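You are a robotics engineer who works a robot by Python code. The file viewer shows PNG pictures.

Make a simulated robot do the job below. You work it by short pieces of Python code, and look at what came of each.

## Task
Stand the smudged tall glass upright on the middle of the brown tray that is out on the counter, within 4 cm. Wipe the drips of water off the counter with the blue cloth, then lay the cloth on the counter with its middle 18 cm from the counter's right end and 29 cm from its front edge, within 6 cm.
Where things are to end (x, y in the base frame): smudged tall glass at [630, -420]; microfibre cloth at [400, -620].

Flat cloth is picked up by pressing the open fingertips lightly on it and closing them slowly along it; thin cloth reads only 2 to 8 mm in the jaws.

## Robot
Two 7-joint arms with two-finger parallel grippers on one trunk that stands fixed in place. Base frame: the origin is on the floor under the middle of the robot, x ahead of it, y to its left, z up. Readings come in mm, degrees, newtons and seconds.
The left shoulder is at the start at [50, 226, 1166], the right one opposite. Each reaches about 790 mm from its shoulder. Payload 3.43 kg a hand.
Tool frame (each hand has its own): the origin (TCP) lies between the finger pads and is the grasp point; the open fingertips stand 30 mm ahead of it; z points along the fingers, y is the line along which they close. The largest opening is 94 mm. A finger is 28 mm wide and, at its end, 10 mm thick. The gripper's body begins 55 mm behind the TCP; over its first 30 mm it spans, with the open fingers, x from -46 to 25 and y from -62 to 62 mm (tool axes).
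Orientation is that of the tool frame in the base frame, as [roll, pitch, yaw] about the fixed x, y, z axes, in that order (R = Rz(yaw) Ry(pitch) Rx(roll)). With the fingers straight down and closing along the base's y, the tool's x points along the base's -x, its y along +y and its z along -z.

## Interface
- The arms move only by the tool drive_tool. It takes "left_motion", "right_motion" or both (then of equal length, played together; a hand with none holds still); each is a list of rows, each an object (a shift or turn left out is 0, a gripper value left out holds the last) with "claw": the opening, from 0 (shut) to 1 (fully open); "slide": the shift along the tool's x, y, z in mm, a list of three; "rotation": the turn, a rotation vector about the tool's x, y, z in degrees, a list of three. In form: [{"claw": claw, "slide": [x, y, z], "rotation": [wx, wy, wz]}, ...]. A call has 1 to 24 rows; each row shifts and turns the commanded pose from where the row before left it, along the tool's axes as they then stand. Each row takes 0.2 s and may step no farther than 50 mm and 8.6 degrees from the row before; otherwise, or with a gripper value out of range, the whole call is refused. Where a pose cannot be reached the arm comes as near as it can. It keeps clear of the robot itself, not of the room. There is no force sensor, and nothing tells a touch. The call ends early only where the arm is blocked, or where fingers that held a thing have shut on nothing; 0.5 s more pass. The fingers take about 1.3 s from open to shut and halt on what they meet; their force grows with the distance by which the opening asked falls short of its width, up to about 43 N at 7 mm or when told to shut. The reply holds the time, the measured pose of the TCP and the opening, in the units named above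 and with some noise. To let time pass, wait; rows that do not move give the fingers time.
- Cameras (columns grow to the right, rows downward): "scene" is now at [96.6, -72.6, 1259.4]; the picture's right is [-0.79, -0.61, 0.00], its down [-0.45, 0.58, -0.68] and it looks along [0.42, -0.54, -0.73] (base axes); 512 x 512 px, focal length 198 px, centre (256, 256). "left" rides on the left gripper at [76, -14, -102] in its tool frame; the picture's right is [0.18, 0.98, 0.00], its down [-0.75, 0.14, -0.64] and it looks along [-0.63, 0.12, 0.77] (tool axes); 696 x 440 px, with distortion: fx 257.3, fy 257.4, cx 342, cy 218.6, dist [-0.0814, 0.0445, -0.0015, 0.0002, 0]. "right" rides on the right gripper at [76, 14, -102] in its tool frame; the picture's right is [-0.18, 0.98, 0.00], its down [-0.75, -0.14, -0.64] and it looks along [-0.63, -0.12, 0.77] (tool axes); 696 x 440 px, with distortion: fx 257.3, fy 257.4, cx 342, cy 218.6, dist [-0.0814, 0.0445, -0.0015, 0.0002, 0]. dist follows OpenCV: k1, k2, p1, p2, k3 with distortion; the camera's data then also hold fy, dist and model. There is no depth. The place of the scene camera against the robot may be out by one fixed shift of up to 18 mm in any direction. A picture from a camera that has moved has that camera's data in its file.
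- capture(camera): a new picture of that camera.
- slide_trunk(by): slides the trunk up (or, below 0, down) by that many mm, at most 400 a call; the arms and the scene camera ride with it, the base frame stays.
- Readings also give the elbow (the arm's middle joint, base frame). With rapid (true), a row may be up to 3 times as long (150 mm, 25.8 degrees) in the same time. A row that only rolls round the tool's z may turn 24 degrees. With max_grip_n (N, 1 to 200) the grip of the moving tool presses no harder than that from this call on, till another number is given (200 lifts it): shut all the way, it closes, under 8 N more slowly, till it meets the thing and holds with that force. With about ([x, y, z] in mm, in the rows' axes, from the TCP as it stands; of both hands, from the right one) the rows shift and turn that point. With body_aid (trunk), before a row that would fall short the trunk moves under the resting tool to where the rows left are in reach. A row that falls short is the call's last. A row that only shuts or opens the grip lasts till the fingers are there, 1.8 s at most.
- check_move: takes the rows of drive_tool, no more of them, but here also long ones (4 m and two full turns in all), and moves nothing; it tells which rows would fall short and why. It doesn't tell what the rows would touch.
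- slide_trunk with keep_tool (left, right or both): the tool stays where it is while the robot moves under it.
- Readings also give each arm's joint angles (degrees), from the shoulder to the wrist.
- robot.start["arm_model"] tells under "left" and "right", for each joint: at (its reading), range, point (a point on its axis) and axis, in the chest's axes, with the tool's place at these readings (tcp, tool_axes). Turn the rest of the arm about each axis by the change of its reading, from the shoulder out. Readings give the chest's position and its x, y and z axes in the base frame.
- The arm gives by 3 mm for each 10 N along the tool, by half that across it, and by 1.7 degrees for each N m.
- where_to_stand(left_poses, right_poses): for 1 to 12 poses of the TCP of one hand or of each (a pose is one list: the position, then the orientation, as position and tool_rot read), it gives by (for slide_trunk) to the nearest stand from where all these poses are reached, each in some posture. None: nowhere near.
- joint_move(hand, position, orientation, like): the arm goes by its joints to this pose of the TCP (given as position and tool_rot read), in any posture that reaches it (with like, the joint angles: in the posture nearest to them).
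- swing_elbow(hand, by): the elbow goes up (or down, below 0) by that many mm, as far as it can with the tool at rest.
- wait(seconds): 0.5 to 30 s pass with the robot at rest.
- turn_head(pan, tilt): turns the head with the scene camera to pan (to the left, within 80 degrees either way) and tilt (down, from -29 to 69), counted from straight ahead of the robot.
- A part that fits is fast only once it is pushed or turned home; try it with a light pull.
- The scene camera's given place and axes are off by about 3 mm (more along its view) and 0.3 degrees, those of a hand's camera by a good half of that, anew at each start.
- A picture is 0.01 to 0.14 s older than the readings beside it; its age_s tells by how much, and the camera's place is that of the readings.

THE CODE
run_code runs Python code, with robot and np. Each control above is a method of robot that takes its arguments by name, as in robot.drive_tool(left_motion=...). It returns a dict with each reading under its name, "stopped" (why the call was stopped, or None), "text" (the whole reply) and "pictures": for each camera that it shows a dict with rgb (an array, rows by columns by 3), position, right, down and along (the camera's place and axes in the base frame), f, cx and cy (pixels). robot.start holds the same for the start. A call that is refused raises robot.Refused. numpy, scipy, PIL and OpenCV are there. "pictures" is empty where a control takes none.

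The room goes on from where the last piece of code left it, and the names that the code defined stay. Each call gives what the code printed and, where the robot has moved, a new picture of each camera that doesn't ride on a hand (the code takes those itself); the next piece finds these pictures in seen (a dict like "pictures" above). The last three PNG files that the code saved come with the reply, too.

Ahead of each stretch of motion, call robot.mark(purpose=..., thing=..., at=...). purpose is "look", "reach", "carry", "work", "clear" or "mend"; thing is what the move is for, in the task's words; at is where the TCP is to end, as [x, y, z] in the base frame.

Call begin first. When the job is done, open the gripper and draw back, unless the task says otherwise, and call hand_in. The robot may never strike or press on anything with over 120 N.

Request:
begin()

```text
The code runs in /workdir/runs/start0.
t: 0.0
left_position: [405.7, -58.3, 1162.9]
left_tool_rot: [179.9, 0.0, -180.0]
left_grip_width: 93.8
left_joint angles: [108.6, 1.7, -77.9, 77.2, 106.0, -105.9, 79.9]
left_elbow: [337.0, 212.3, 1266.7]
right_position: [224.3, -343.7, 1191.6]
right_tool_rot: [180.0, 0.0, 180.0]
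right_grip_width: 94.0
right_joint angles: [29.4, 105.7, 14.5, 127.4, -48.7, 113.6, -135.8]
right_elbow: [26.9, -518.8, 1250.0]
trunk travel left (down, up): [-194.0, 73.0]
chest position: [0.3, -0.0, 1165.8]
chest axes: [[1.0, 0.0, 0.0], [0.0, 1.0, 0.0], [0.0, 0.0, 1.0]]
head pan, tilt: [-52.1, 46.9]
at 0 s; pictures: scene
```

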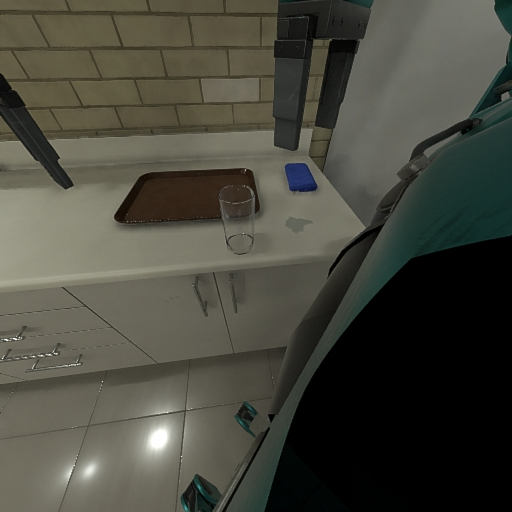

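```python
import numpy as np, cv2
from PIL import Image
print(robot.start.keys())
print(robot.start['arm_model'])
P={}
for c in ['scene','left','right']:
    r=robot.capture(camera=c)
    p=r['pictures'][c]; P[c]=p
    print(c,{k:v for k,v in p.items() if k!='rgb'})
Image.fromarray(P['scene']['rgb']).crop((90,120,380,300)).resize((1450,900),Image.LANCZOS).save('s.png')
Image.fromarray(P['left']['rgb']).resize((1392,880),Image.LANCZOS).save('l.png')
Image.fromarray(P['right']['rgb']).resize((1392,880),Image.LANCZOS).save('r.png')
```

```text
dict_keys(['stopped', 'text', 't', 'left_position', 'left_tool_rot', 'left_grip_width', 'left_joint angles', 'left_elbow', 'right_position', 'right_tool_rot', 'right_grip_width', 'right_joint angles', 'right_elbow', 'trunk travel left (down, up)', 'chest position', 'chest axes', 'head pan, tilt', 'pictures', 'arm_model'])
{'left': {'at': [108.61, 1.68, -77.86, 77.25, 106.0, -105.87, 79.86], 'range': [[-66.0, 170.0], [-23.0, 147.0], [-147.0, 147.0], [2.0, 144.0], [-164.0, 164.0], [-115.0, 115.0], [-172.0, 172.0]], 'point': [[50.0, 161.2, 0.0], [50.0, 225.6, 0.0], [136.3, 228.3, 29.1], [337.0, 215.0, 101.1], [371.7, 130.8, 132.1], [405.7, -58.5, 186.8], [405.7, -58.5, 131.8]], 'axis': [[0.0, -1.0, 0.0], [-0.3191, 0.0, 0.9477], [-0.9473, -0.0292, -0.3189], [0.3178, -0.2102, -0.9246], [-0.1701, 0.9467, -0.2737], [-0.9842, -0.1768, 0.0001], [0.0, 0.0003, 1.0]], 'slides': [False, False, False, False, False, False, False], 'tcp': [405.7, -58.5, -3.2], 'tool_axes': [[-1.0, -0.0008, 0.0], [-0.0008, 1.0, -0.0003], [0.0, -0.0003, -1.0]]}, 'right': {'at': [29.42, 105.75, 14.55, 127.42, -48.71, 113.65, -135.78], 'range': [[-66.0, 170.0], [-23.0, 147.0], [-147.0, 147.0], [2.0, 144.0], [-164.0, 164.0], [-115.0, 115.0], [-172.0, 172.0]], 'point': [[50.0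, -161.2, 0.0], [50.0, -225.6, 0.0], [37.9, -313.3, 21.5], [24.0, -516.7, 85.5], [92.4, -471.0, 135.4], [223.6, -343.2, 215.6], [223.6, -343.2, 160.6]], 'axis': [[0.0, -1.0, 0.0], [-0.8711, 0.0, -0.4911], [-0.1333, -0.9625, 0.2364], [-0.6764, 0.2627, 0.6881], [0.6563, 0.639, 0.4011], [-0.6975, 0.7166, -0.0003], [0.0003, -0.0002, -1.0]], 'slides': [False, False, False, False, False, False, False], 'tcp': [223.7, -343.3, 25.6], 'tool_axes': [[-1.0, -0.0001, -0.0003], [-0.0001, 1.0, -0.0002], [0.0003, -0.0002, -1.0]]}}
scene {'position': array([  96.6,  -72.6, 1259.4]), 'right': array([-0.7887, -0.6148,  0.    ]), 'down': array([-0.4489,  0.5758, -0.6833]), 'along': array([ 0.4201, -0.5389, -0.7301]), 'f': 198.5, 'cx': 256.0, 'cy': 256.0, 'age_s': 0.107}
left {'position': array([ 330.7,  -73.3, 1265.7]), 'right': array([-1.846e-01,  9.829e-01, -7.000e-04]), 'down': array([0.7537, 0.142 , 0.6416]), 'along': array([ 0.6307,  0.1178, -0.767 ]), 'f': 257.3, 'cx': 342.0, 'cy': 218.6, 'fy': 257.4, 'dist': array([-0.0814,  0.0445, -0.0015,  0.0002,  0.    ]), 'model': 'radial', 'age_s': 0.11}
right {'position': array([ 147.3, -328.4, 1294.1]), 'right': array([1.819e-01, 9.833e-01, 9.000e-04]), 'down': array([ 0.7535, -0.14  ,  0.6423]), 'along': array([ 0.6317, -0.1163, -0.7664]), 'f': 257.3, 'cx': 342.0, 'cy': 218.6, 'fy': 257.4, 'dist': array([-0.0814,  0.0445, -0.0015,  0.0002,  0.    ]), 'model': 'radial', 'age_s': 0.101}
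at 0 s; pictures: s.png, l.png, r.png
```

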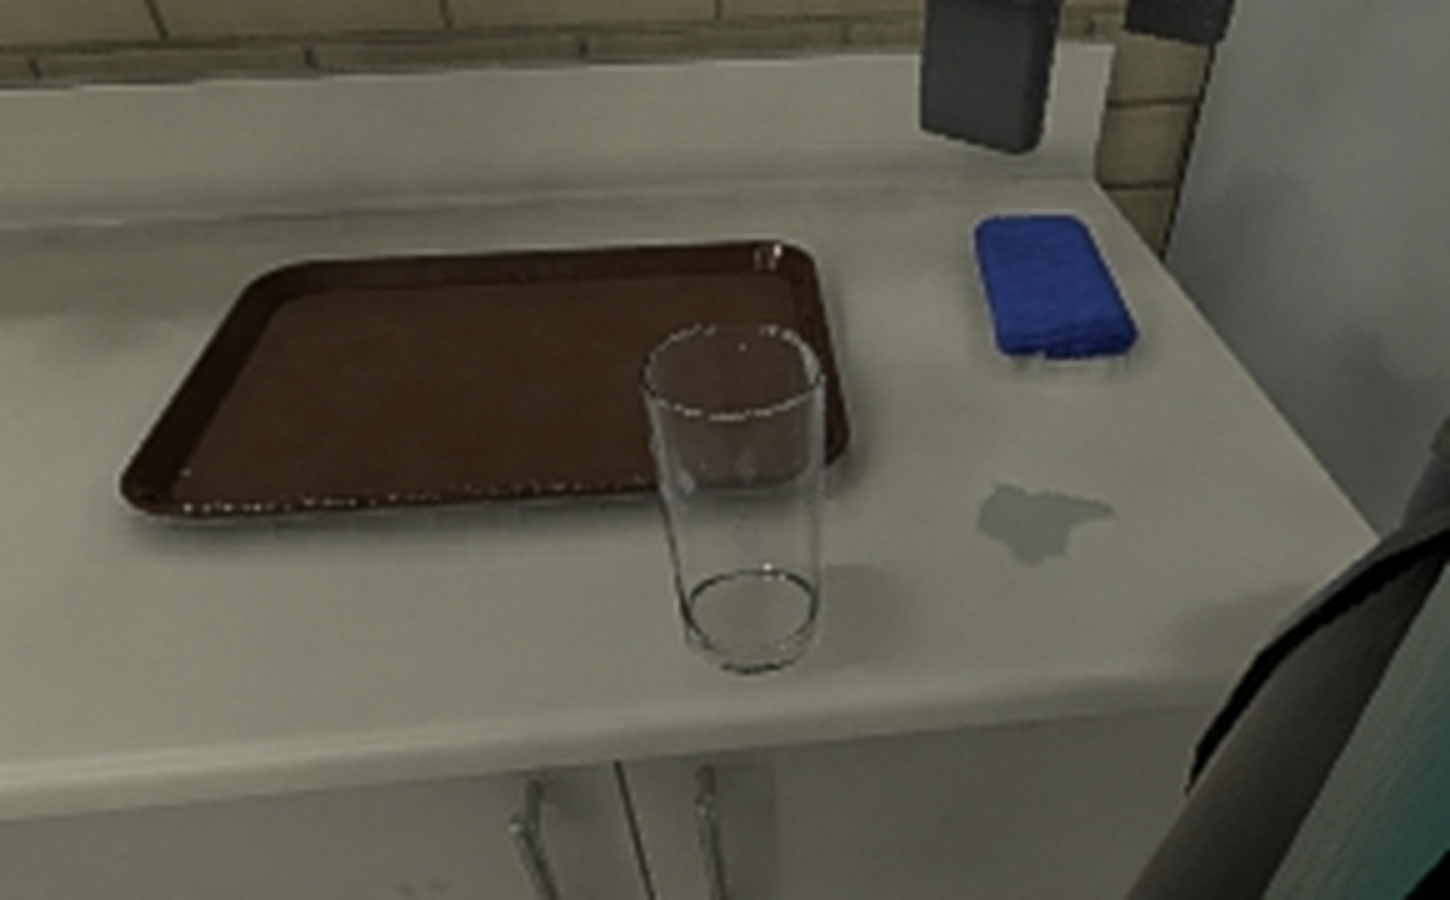

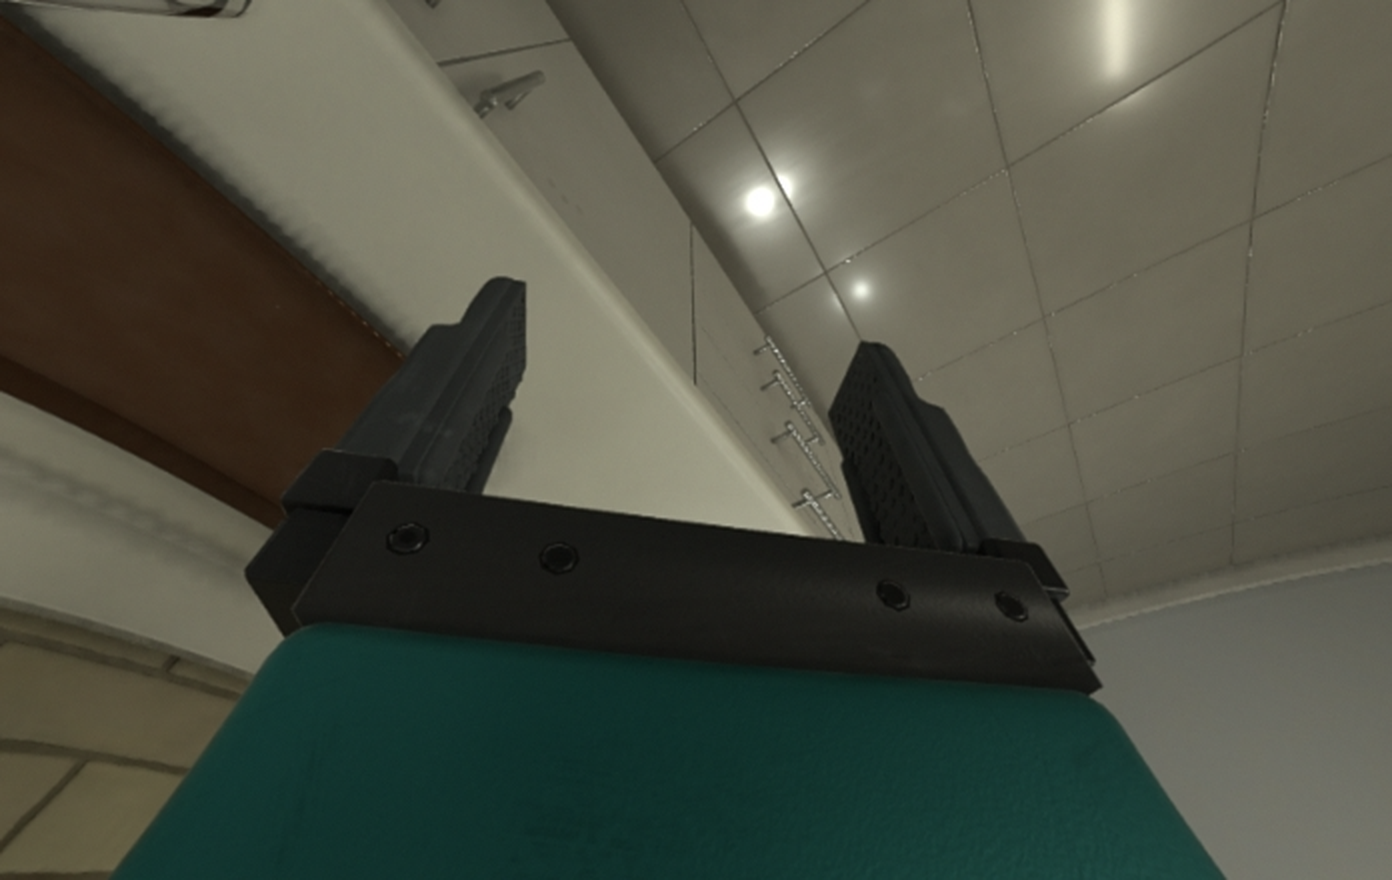

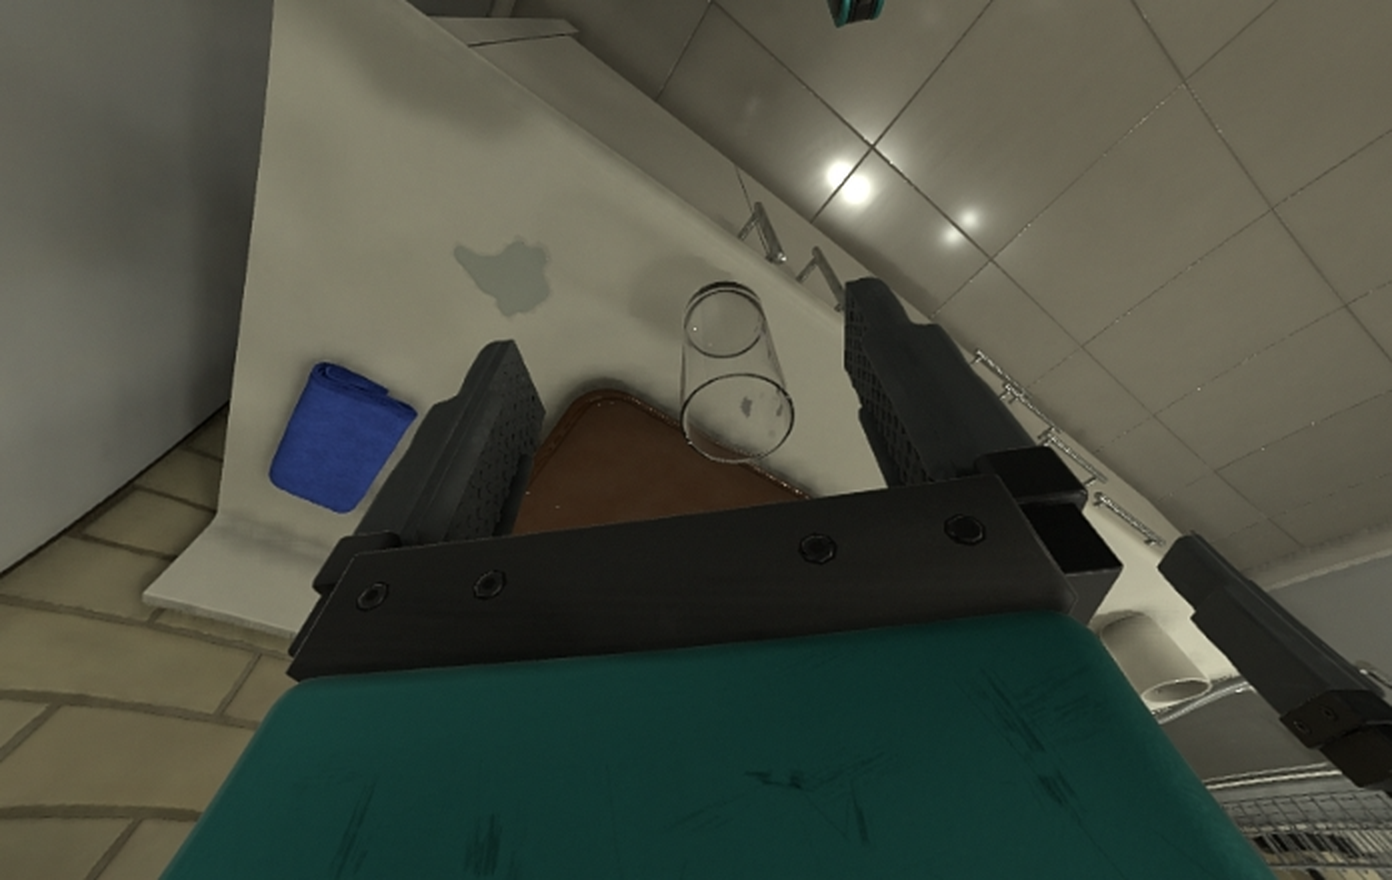

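```python
def ray(p,u,v):
    if 'dist' in p and p.get('dist') is not None:
        K=np.array([[p['f'],0,p['cx']],[0,p['fy'],p['cy']],[0,0,1]])
        x,y=cv2.undistortPoints(np.array([[[u,v]]],float),K,np.array(p['dist'],float))[0,0]
    else:
        x,y=(u-p['cx'])/p['f'],(v-p['cy'])/p['f']
    d=x*np.array(p['right'])+y*np.array(p['down'])+np.array(p['along'])
    return np.array(p['position'],float),d/np.linalg.norm(d)
def onz(p,u,v,z):
    o,d=ray(p,u,v); return o+d*(z-o[2])/d[2]
def proj(p,X):
    X=np.atleast_2d(np.array(X,float))-p['position']
    c=np.stack([X@p['right'],X@p['down'],X@p['along']],1)
    if 'dist' in p:
        K=np.array([[p['f'],0,p['cx']],[0,p['fy'],p['cy']],[0,0,1]])
        return cv2.projectPoints(c,np.zeros(3),np.zeros(3),K,np.array(p['dist'],float))[0][:,0]
    return c[:,:2]/c[:,2:]*p['f']+[p['cx'],p['cy']]
def tri(*obs):
    A=np.zeros((3,3));b=np.zeros(3);R=[]
    for p,u,v in obs:
        o,d=ray(p,u,v);M=np.eye(3)-np.outer(d,d);A+=M;b+=M@o;R.append((o,M))
    X=np.linalg.solve(A,b);return X.round(1),[round(np.linalg.norm(M@(X-o)),1) for o,M in R]
from PIL import ImageDraw
def crop(p,box,s,name,pts=None,gamma=1.0,step=10,lines=None):
    a=p['rgb']
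    if gamma!=1: a=(255*(a/255.)**gamma).astype(np.uint8)
    im=Image.fromarray(a).crop(box).resize(((box[2]-box[0])*s,(box[3]-box[1])*s),Image.BICUBIC)
    d=ImageDraw.Draw(im)
    f=lambda u,v:((u-box[0]+.5)*s,(v-box[1]+.5)*s)
    for u in range(-(-box[0]//step)*step,box[2],step):
        x=f(u,0)[0];d.line([x,0,x,6],fill='yellow');d.text((x+2,6),str(u),fill='yellow')
    for v in range(-(-box[1]//step)*step,box[3],step):
        y=f(0,v)[1];d.line([0,y,6,y],fill='yellow');d.text((8,y-4),str(v),fill='yellow')
    if pts is not None:
        for u,v in pts:
            x,y=f(u,v);d.ellipse([x-1.5,y-1.5,x+1.5,y+1.5],fill='red')
    im.save(name)
S=P['scene'];Rr=P['right']
crop(S,(200,150,340,270),9,'s.png',gamma=.8)
crop(Rr,(120,100,420,280),5,'r.png',gamma=.8)
print('puddle tip',tri((S,312,222),(Rr,227.5,124.5)))
print('glass bottom',tri((S,240,244),(Rr,361,158)))
print('glass top',tri((S,236.5,194),(Rr,368.5,208.5)))
print('counter back corner',tri((S,309,156),(Rr,108,256)))
print('upstand top',tri((S,312.5,128.5),(Rr,71,298)))
```

```text
puddle tip (array([ 246.3, -516.5,  923.9]), [np.float64(0.5), np.float64(0.5)])
glass bottom (array([ 343.4, -331.4,  919. ]), [np.float64(4.8), np.float64(4.8)])
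glass top (array([ 340.7, -329.9, 1055.5]), [np.float64(5.1), np.float64(5.1)])
counter back corner (array([ 455.3, -895.8,  938.9]), [np.float64(2.5), np.float64(2.5)])
upstand top (array([ 460.3, -893.7, 1037.5]), [np.float64(3.1), np.float64(3.1)])
at 0 s; pictures: s.png, r.png
```

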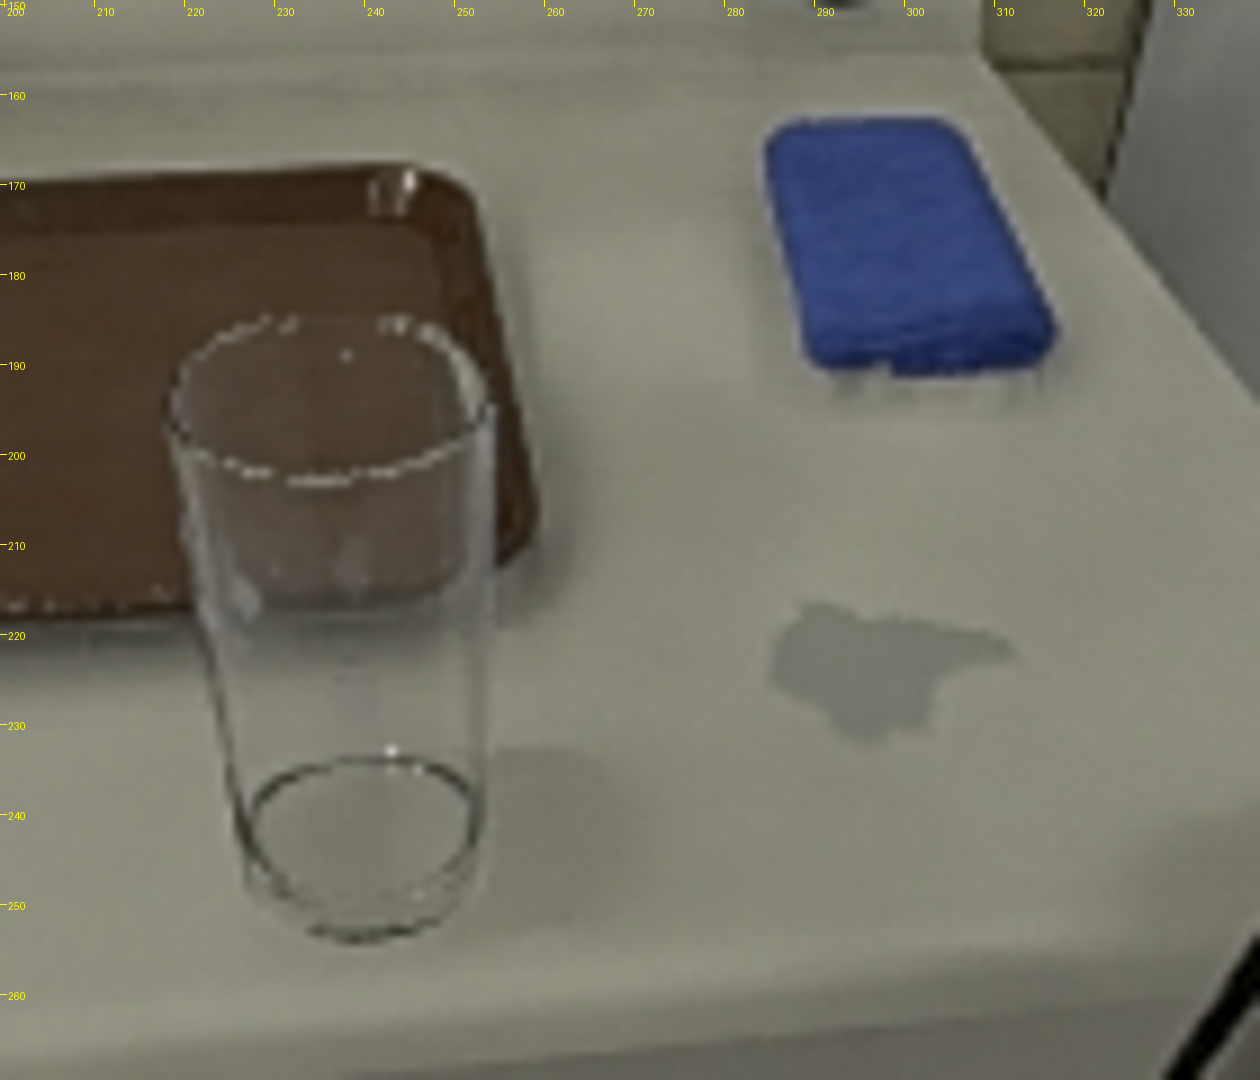

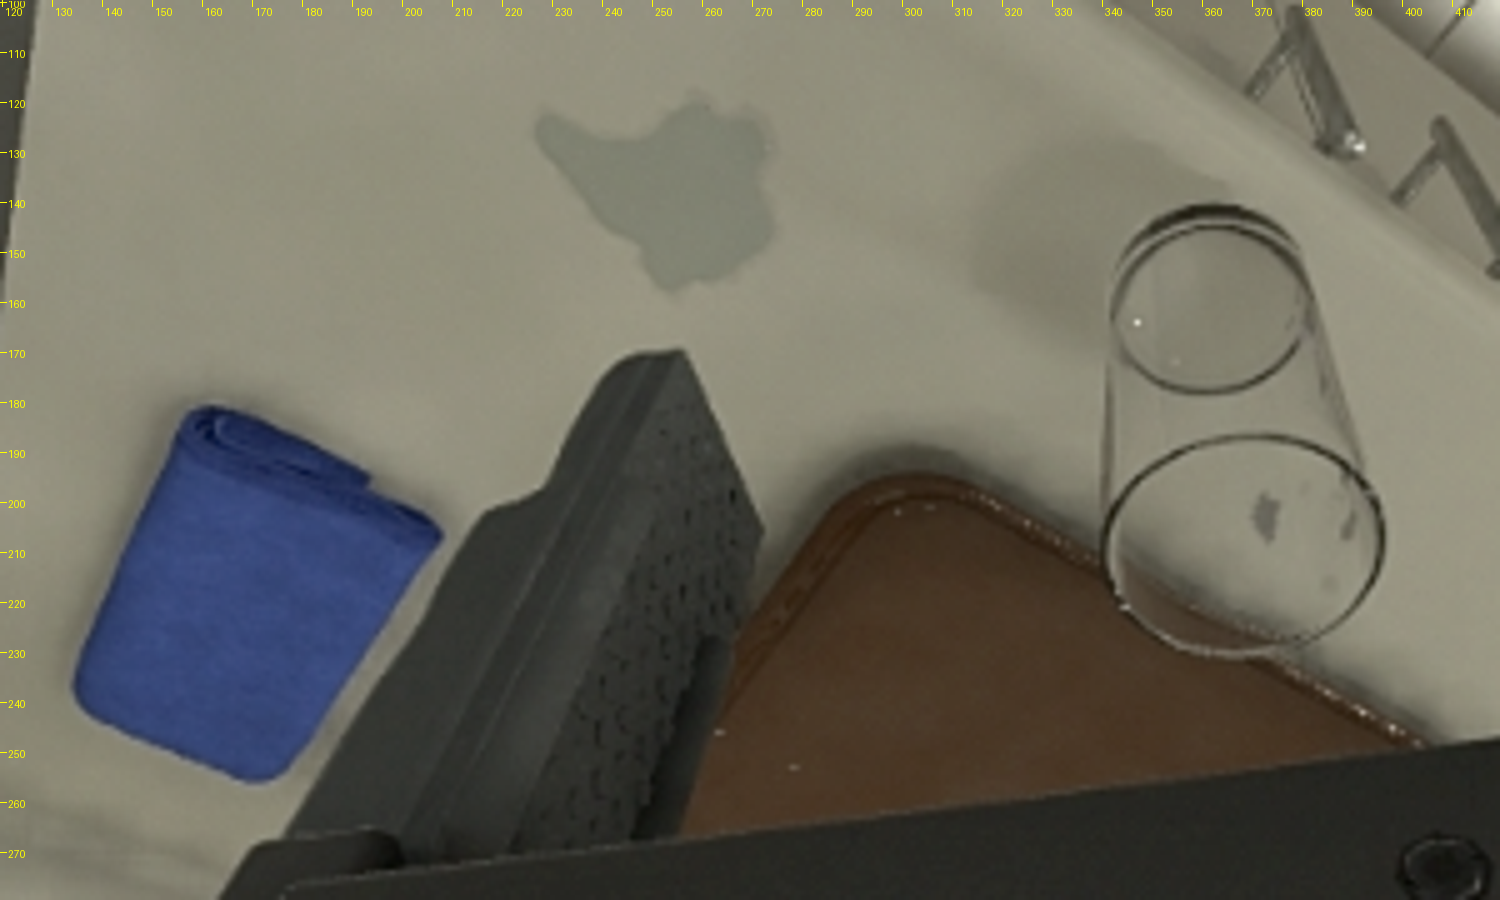

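```python
L=P['left']
M=[('pud tip',(312.3,222.3),(227.5,123.5)),
('pud back',(289.5,216.5),(253.5,158)),
('pud left',(285,224.5),(274.5,145)),
('pud front',(294.5,232.3),(270,123)),
('pud fr2',(302,230.3),(257.5,119)),
('glass in bottom',(240,242),(361.7,161.3)),
('glass top',(236,193.3),(368.3,208.5)),
('cloth step',(298.3,191),(193,194.5)),
('smudge',(238.5,212.5),(372.7,203)),
('smudge2',(226.5,216),(389,203.5)),
]
for n,a,b in M: print(n,tri((S,*a),(Rr,*b)))
def topdown(p,z,name,x0=0,x1=1000,y0=-1000,y1=100,s=1):
    xs=np.arange(x1,x0,-1/s);ys=np.arange(y1,y0,-1/s)
    X,Y=np.meshgrid(xs,ys,indexing='ij')
    W=np.stack([X.ravel(),Y.ravel(),np.full(X.size,z)],1)
    uv=proj(p,W).astype(np.float32)
    uv[((W-p['position'])@p['along'])<20]=-10
    uv=uv.reshape(*X.shape,2)
    im=Image.fromarray(cv2.remap(p['rgb'],uv[...,0],uv[...,1],cv2.INTER_CUBIC))
    d=ImageDraw.Draw(im)
    st=100 if s<2 else 50 if s<4 else 20
    for x in range(int(np.ceil(x0/st))*st,x1,st):
        for y in range(int(np.ceil(y0/st))*st,y1,st):
            a,b=(y1-y)*s,(x1-x)*s
            d.line([a-3,b,a+3,b],fill='yellow');d.line([a,b-3,a,b+3],fill='yellow')
            d.text((a+2,b+2),f'{x},{y}',fill='yellow')
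    im.save(name);return np.array(im)
topdown(S,920,'s.png');topdown(Rr,920,'r.png')
pts=[]
for h in ['left','right']:
    t=np.array(robot.start[h+'_position'])
    for sy in (-1,1):
        for dx in (-14,14):
            for dy in (47,57):
                pts.append(t+[dx,sy*dy,-30])
crop(S,(30,90,360,210),5,'f.png',pts=proj(S,pts),gamma=.7)
```

```text
pud tip (array([ 245. , -515.8,  923.8]), [np.float64(0.6), np.float64(0.6)])
pud back (array([ 306.1, -499.1,  924.5]), [np.float64(2.4), np.float64(2.4)])
pud left (array([ 293. , -457.5,  926.9]), [np.float64(4.4), np.float64(4.4)])
pud front (array([ 261.6, -455.7,  917.7]), [np.float64(3.8), np.float64(3.8)])
pud fr2 (array([ 249.8, -470.5,  921.7]), [np.float64(2.2), np.float64(2.2)])
glass in bottom (array([ 344.3, -331.3,  926.1]), [np.float64(3.5), np.float64(3.5)])
glass top (array([ 341. , -329.9, 1056.4]), [np.float64(5.9), np.float64(5.9)])
cloth step (array([ 350.9, -630. ,  930. ]), [np.float64(4.6), np.float64(4.6)])
smudge (array([ 346.4, -326.3, 1020.8]), [np.float64(5.8), np.float64(5.8)])
smudge2 (array([ 357.7, -304.3, 1016.9]), [np.float64(2.9), np.float64(2.9)])
at 0 s; pictures: s.png, r.png, f.png
```

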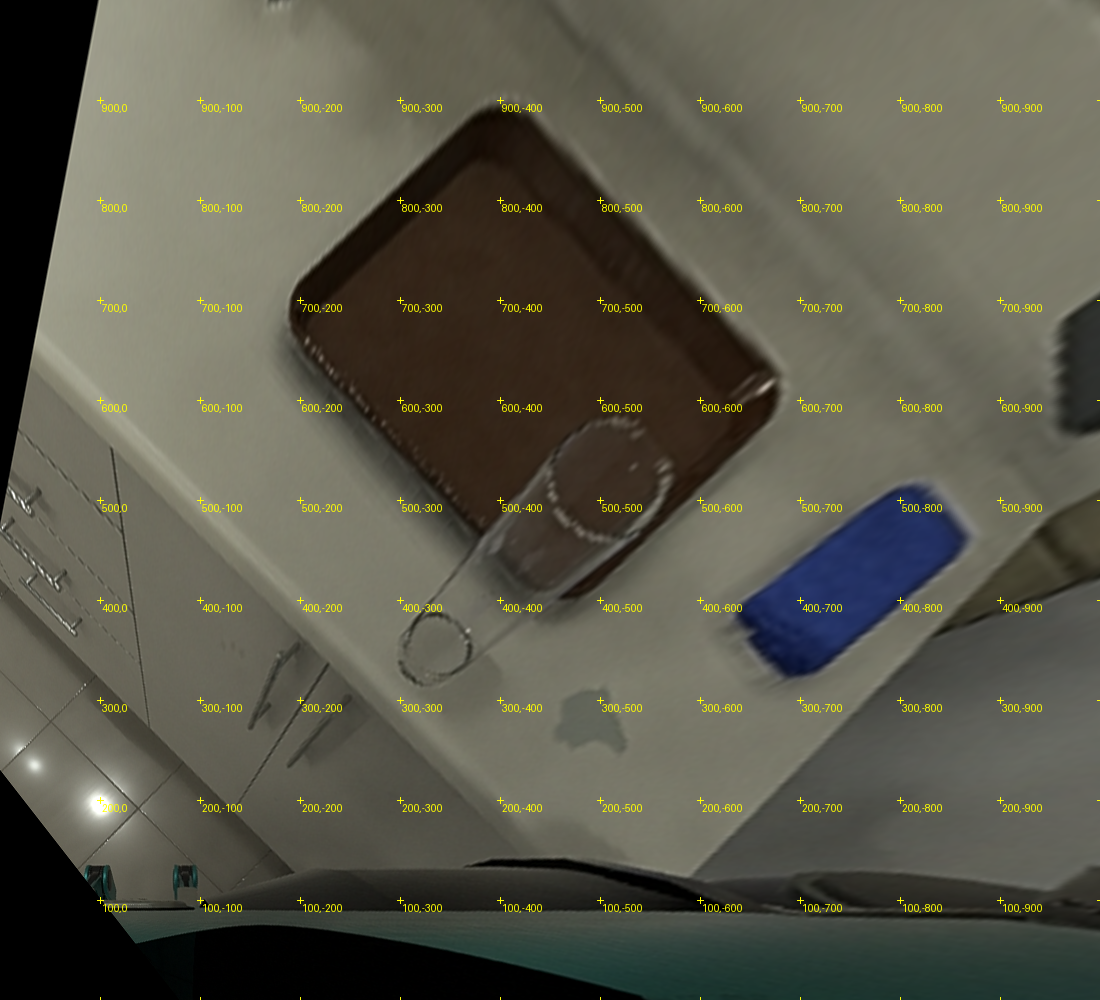

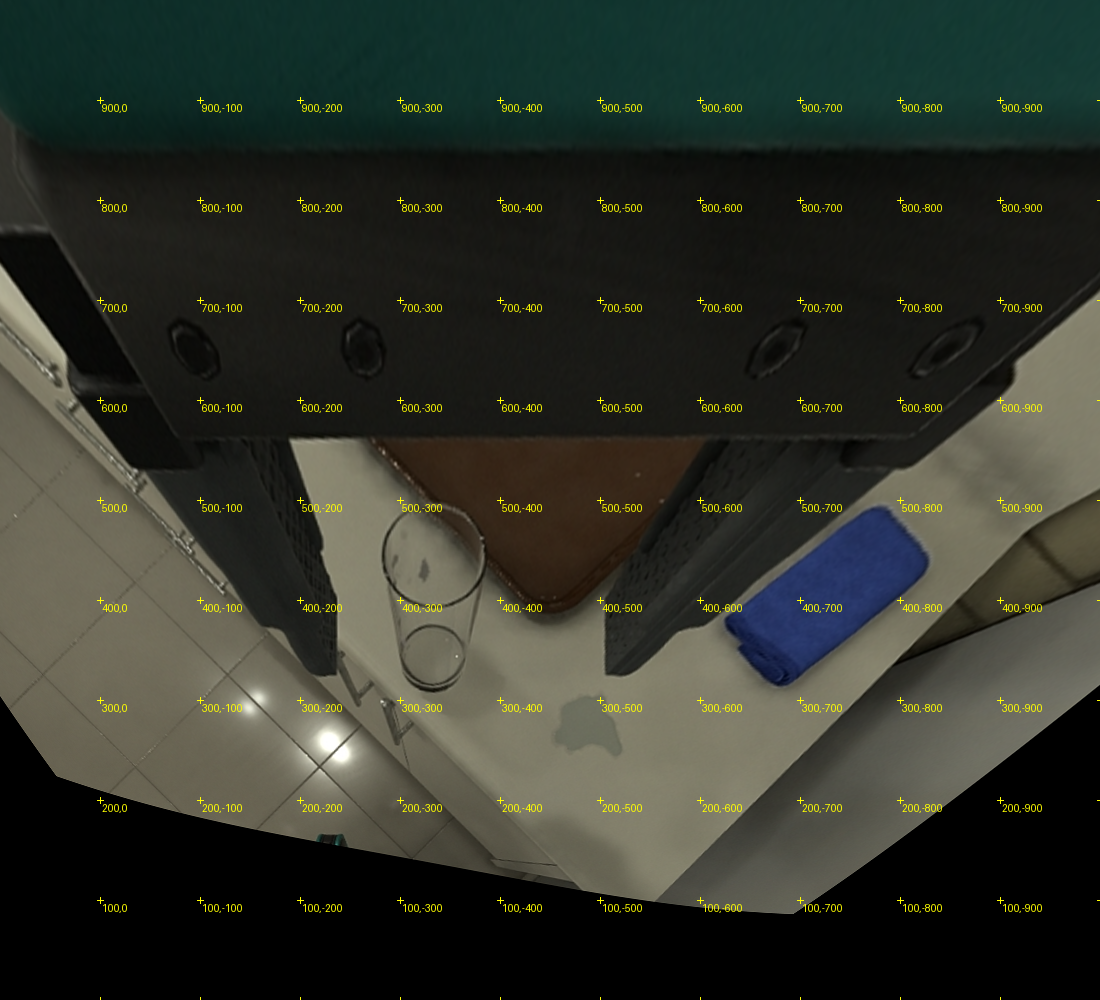

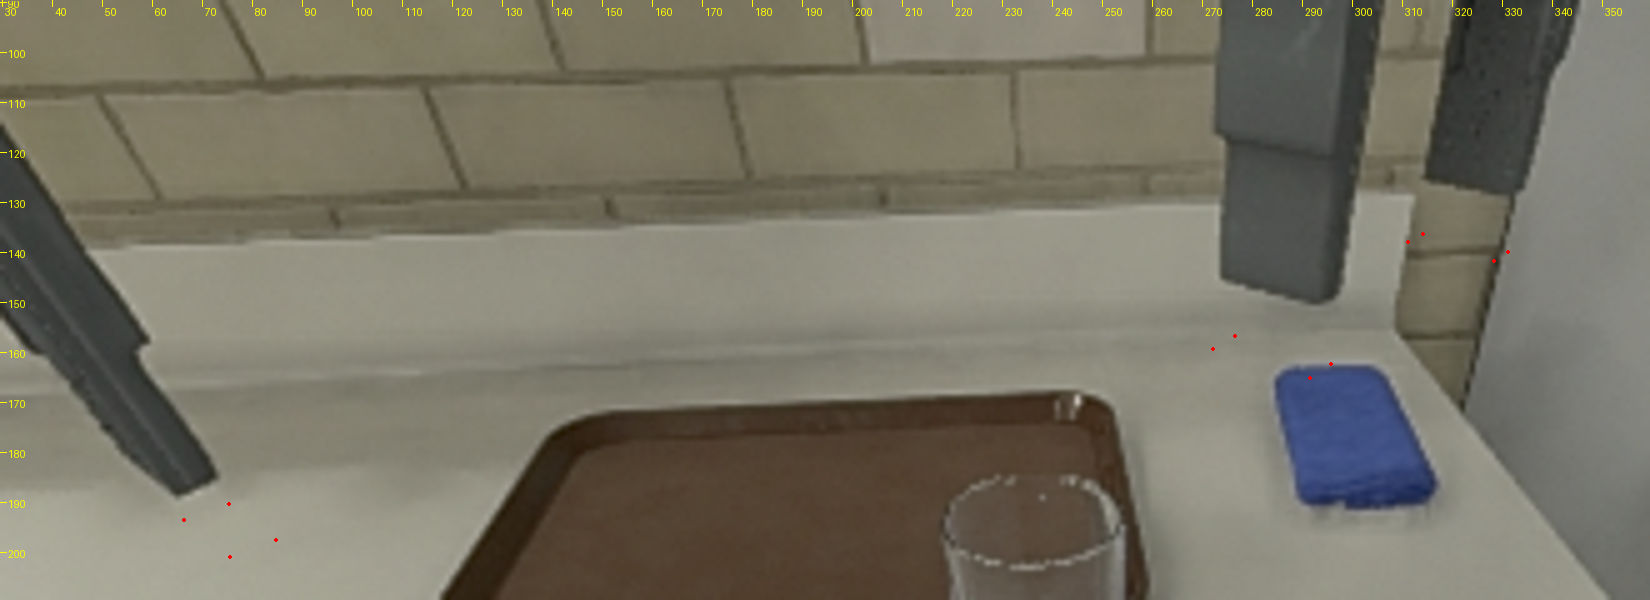

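```python
from scipy.optimize import least_squares
from scipy.spatial.transform import Rotation as Rot
tR=np.array([224,-343.5,1191.5]);tL=np.array([405.8,-58.4,1162.8])
pts=[tR+[dx,sy*dy,-30] for sy in(-1,1) for dx in (-14,14) for dy in (47,57)]
crop(Rr,(200,110,500,290),5,'r.png',pts=proj(Rr,pts),gamma=.7)
F=[(tR+[14,-47,-30],(314.7,125.5)),(tR+[-14,-47,-30],(331.5,128.7)),(tR+[14,55,-30],(273.5,145.7)),(tR+[-14,55,-30],(293.5,150.7)),(tR+[-14,47,-30],(297,148.7)),(tL+[-14,-47,-30],(65,189)),(tL+[-14,-55,-30],(73,185))]
def adj(p,x):
    q=dict(p);q['position']=p['position']+x[:3];R=Rot.from_rotvec(x[3:6],degrees=True)
    for k in('right','down','along'):q[k]=R.apply(p[k])
    return q
M2=M+[('corner',(308.7,156),(108.5,256)),('up',(312.3,128.7),(71,298))]
def res(x):
    q=adj(S,x);r=[]
    for X,uv in F:r+=list(proj(q,X)[0]-uv)
    for n,a,b in M2:
        o,d=ray(q,*a);o2,d2=ray(Rr,*b);nn=np.cross(d,d2);nn/=np.linalg.norm(nn)
        r.append((o-o2)@nn/3)
    r+=list(x[3:]/.3)+list(x[:3]/15)
    return r
s=least_squares(res,np.zeros(6));print(s.x,np.round(s.fun,1))
SX=s.x;S2=adj(S,SX)
for n,a,b in M2: print(n,tri((S2,*a),(Rr,*b)))
crop(L,(0,0,300,180),5,'l.png',gamma=.8)
```

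```text
[  0.68500759  -0.94800154 -16.36885327  -0.05982099  -0.06560776
  -0.04725194] [-1.4  0.6 -0.   0.9  0.2 -0.4  0.9 -0.1  0.9 -0.1  0.2  0.   0.2  1.2
 -0.2  0.2  1.7  1.6  0.7  0.1  0.9  1.6 -6.9 -5.1 -0.  -0.2 -0.2 -0.2
 -0.2  0.  -0.1 -1.1]
pud tip (array([ 250.3, -528.1,  899.9]), [np.float64(0.4), np.float64(0.4)])
pud back (array([ 313.5, -509.9,  901.8]), [np.float64(0.3), np.float64(0.3)])
pud left (array([ 299.1, -465.3,  905.8]), [np.float64(2.5), np.float64(2.5)])
pud front (array([ 266.5, -463.1,  896.6]), [np.float64(2.4), np.float64(2.4)])
pud fr2 (array([ 254.5, -479. ,  899.9]), [np.float64(1.1), np.float64(1.1)])
glass in bottom (array([ 348.4, -332.3,  911.3]), [np.float64(0.2), np.float64(0.2)])
glass top (array([ 346.4, -331.3, 1042.2]), [np.float64(1.3), np.float64(1.3)])
cloth step (array([ 363.8, -653.2,  902.1]), [np.float64(2.4), np.float64(2.4)])
smudge (array([ 350.9, -327. , 1007.5]), [np.float64(10.4), np.float64(10.4)])
smudge2 (array([ 361.7, -304.5, 1004.3]), [np.float64(7.6), np.float64(7.6)])
corner (array([ 482.2, -949.2,  904.1]), [np.float64(0.0), np.float64(0.0)])
up (array([ 494.6, -962.5, 1005. ]), [np.float64(0.4), np.float64(0.4)])
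at 0 s; pictures: r.png, l.png
```

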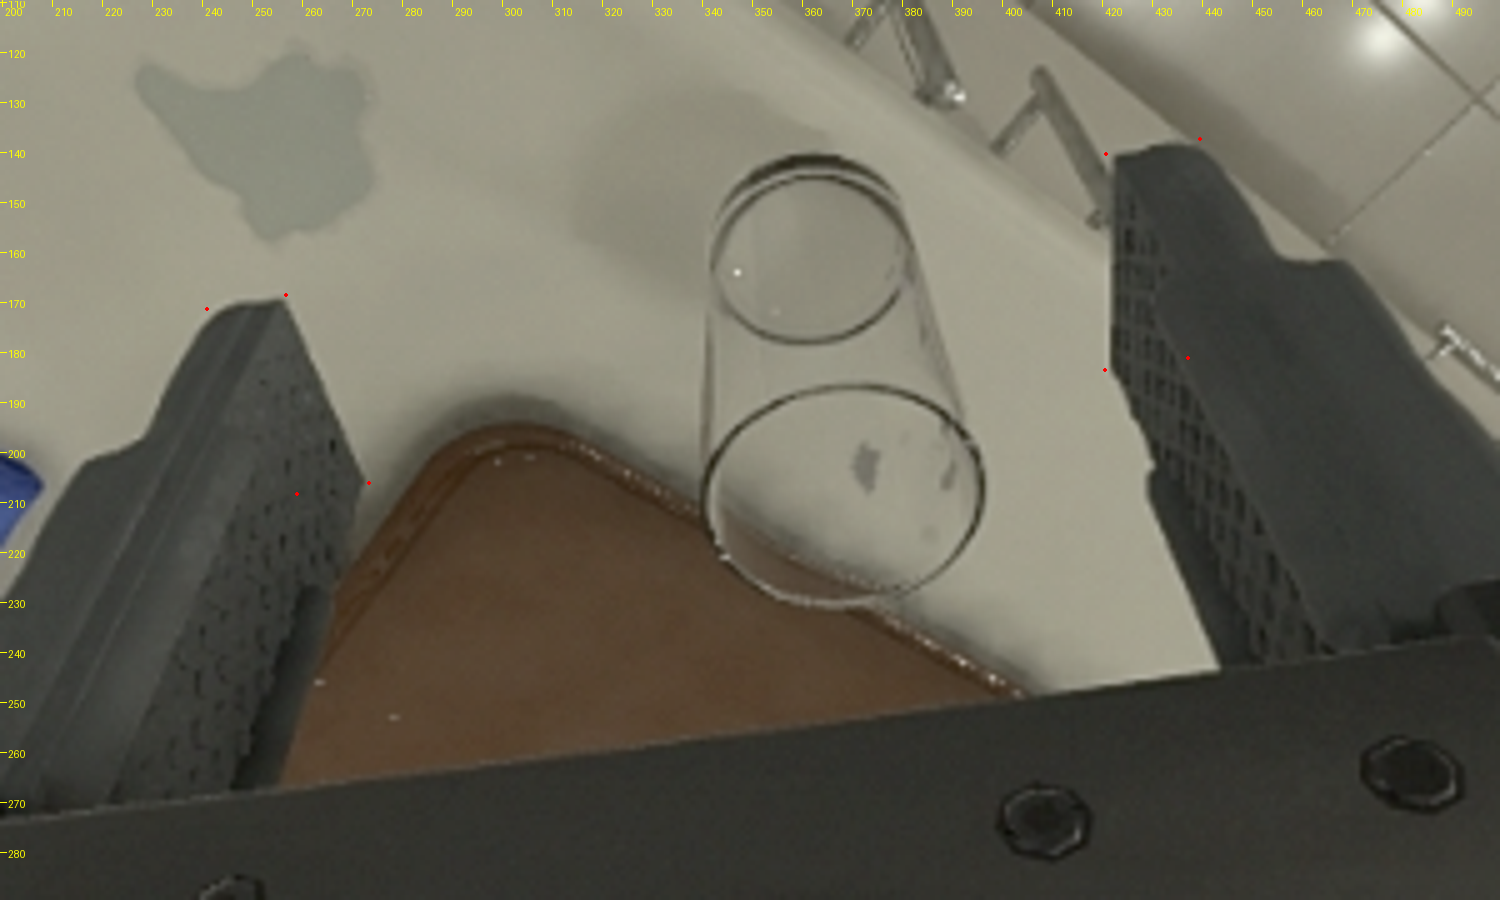

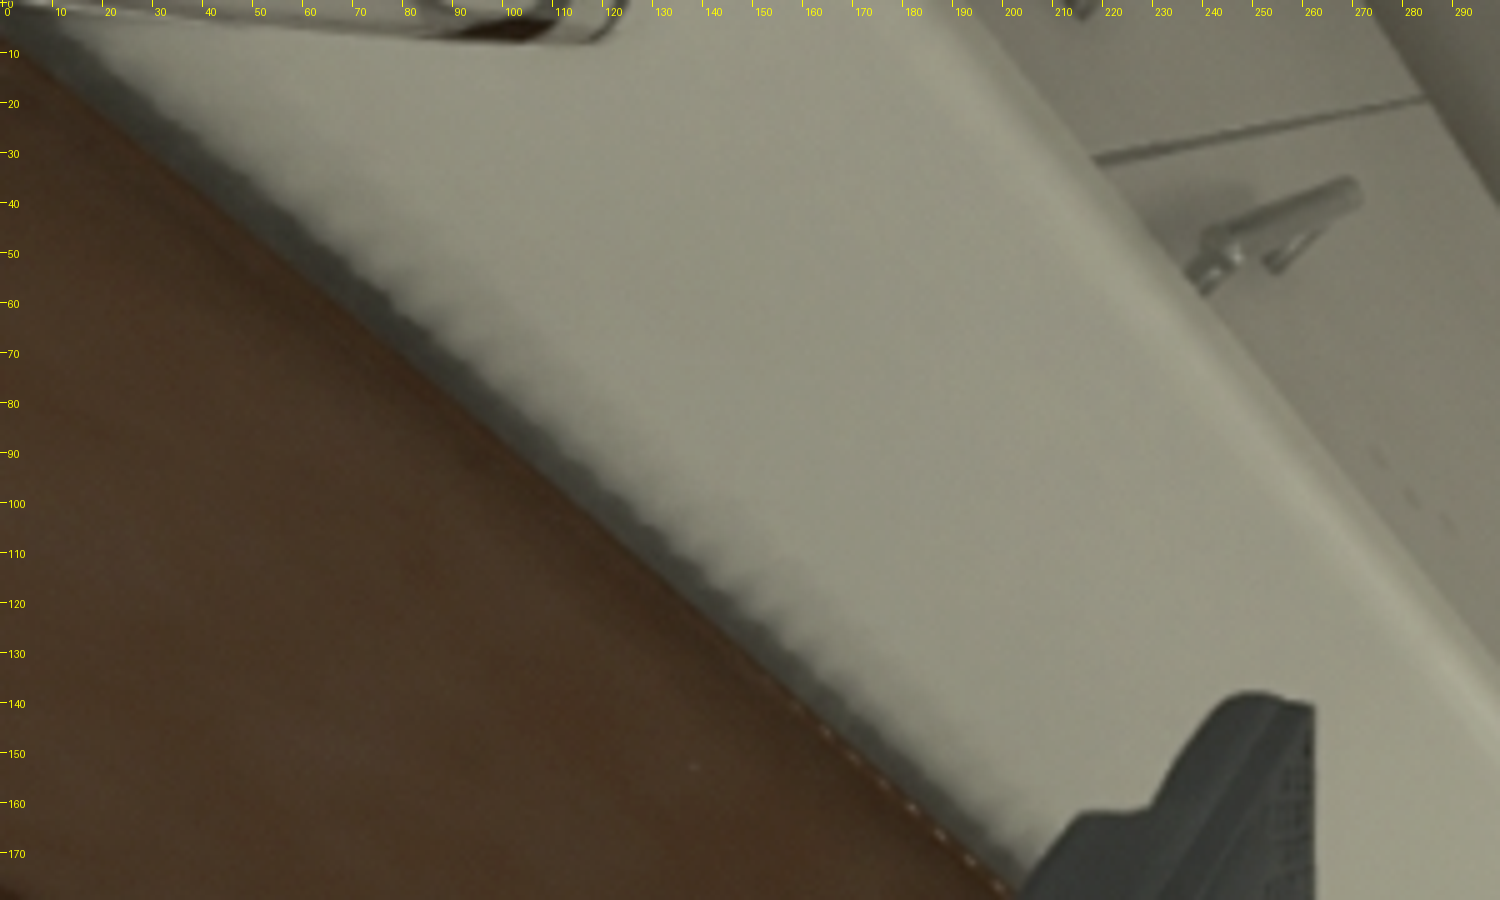

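```python
M2=[m for m in M2 if not m[0].startswith('smudge')]
s=least_squares(res,np.zeros(6));print(s.x,np.round(s.fun,1))
SX=s.x;S2=adj(S,SX)
for n,a,b in M2: print(n,tri((S2,*a),(Rr,*b)))
def circ(W):
    W=np.array(W)[:,:2];A=np.c_[2*W,np.ones(len(W))];c=np.linalg.lstsq(A,(W**2).sum(1),rcond=None)[0]
    return c[:2].round(1),round(2*np.sqrt(c[2]+c[0]**2+c[1]**2),1)
rimR=[(340.3,210),(370,186.3),(396.5,207),(366,230.7),(350,192.2),(390,194),(390,221),(347,224.3)]
rimS=[(218.3,194.5),(235,203),(253.7,194),(237,184.7),(224.5,201),(246,201.3),(226,186.3),(247,186.3)]
for z in (1036,1040,1044): print(z,circ([onz(Rr,*u,z) for u in rimR]),circ([onz(S2,*u,z) for u in rimS]))
botR=[(341.7,162),(362,144.3),(381.7,160),(360,178.3)]
print(circ([onz(Rr,*u,910) for u in botR]))
topdown(S2,922,'s.png',x0=200,x1=950,y0=-900,y1=-100,s=1.5);topdown(Rr,900,'r.png',x0=150,x1=600,y0=-900,y1=-250,s=2)
print('cloth top corners', tri((S2,289,186.5),(Rr,208,207)),tri((S2,284.5,164),(Rr,173,257)),tri((S2,305,163),(Rr,133,241)))
```

```text
[  0.03242119  -1.63396632 -15.10976742   0.11754438   0.22092802
   0.09524668] [-1.6  0.3 -0.2  0.6 -0.2 -0.6  0.4 -0.1  0.5 -0.2 -0.  -0.7 -0.1  0.5
 -0.6 -0.2  1.2  1.2  0.3 -0.4  0.5  1.2 -0.4 -0.6  0.4  0.7  0.3  0.
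 -0.1 -1. ]
pud tip (array([ 250.4, -529.4,  897.3]), [np.float64(1.0), np.float64(1.0)])
pud back (array([ 314.1, -511.3,  898.8]), [np.float64(0.3), np.float64(0.3)])
pud left (array([ 299.4, -466.3,  903.2]), [np.float64(1.8), np.float64(1.8)])
pud front (array([ 266.5, -464.1,  894.2]), [np.float64(1.8), np.float64(1.8)])
pud fr2 (array([ 254.5, -480. ,  897.6]), [np.float64(0.4), np.float64(0.4)])
glass in bottom (array([ 348.7, -332.6,  909. ]), [np.float64(0.6), np.float64(0.6)])
glass top (array([ 346.7, -331.5, 1041.1]), [np.float64(0.8), np.float64(0.8)])
cloth step (array([ 365.9, -657.2,  897.3]), [np.float64(1.8), np.float64(1.8)])
corner (array([ 490. , -964.6,  894.3]), [np.float64(0.6), np.float64(0.6)])
up (array([ 504.2, -981. ,  996.4]), [np.float64(0.9), np.float64(0.9)])
1036 (array([ 352.1, -332.4]), np.float64(71.4)) (array([ 354.1, -338.5]), np.float64(71.8))
1040 (array([ 348.9, -332.3]), np.float64(70.3)) (array([ 349.2, -333.4]), np.float64(70.4))
1044 (array([ 345.8, -332.2]), np.float64(69.2)) (array([ 344.2, -328.4]), np.float64(69.0))
(array([ 350.2, -332.6]), np.float64(64.1))
cloth top corners (array([ 386.1, -626. ,  919.4]), [np.float64(2.8), np.float64(2.8)]) (array([ 510.9, -794.3,  907.2]), [np.float64(1.2), np.float64(1.2)]) (array([ 446.3, -848.1,  910. ]), [np.float64(2.0), np.float64(2.0)])
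at 0 s; pictures: s.png, r.png
```

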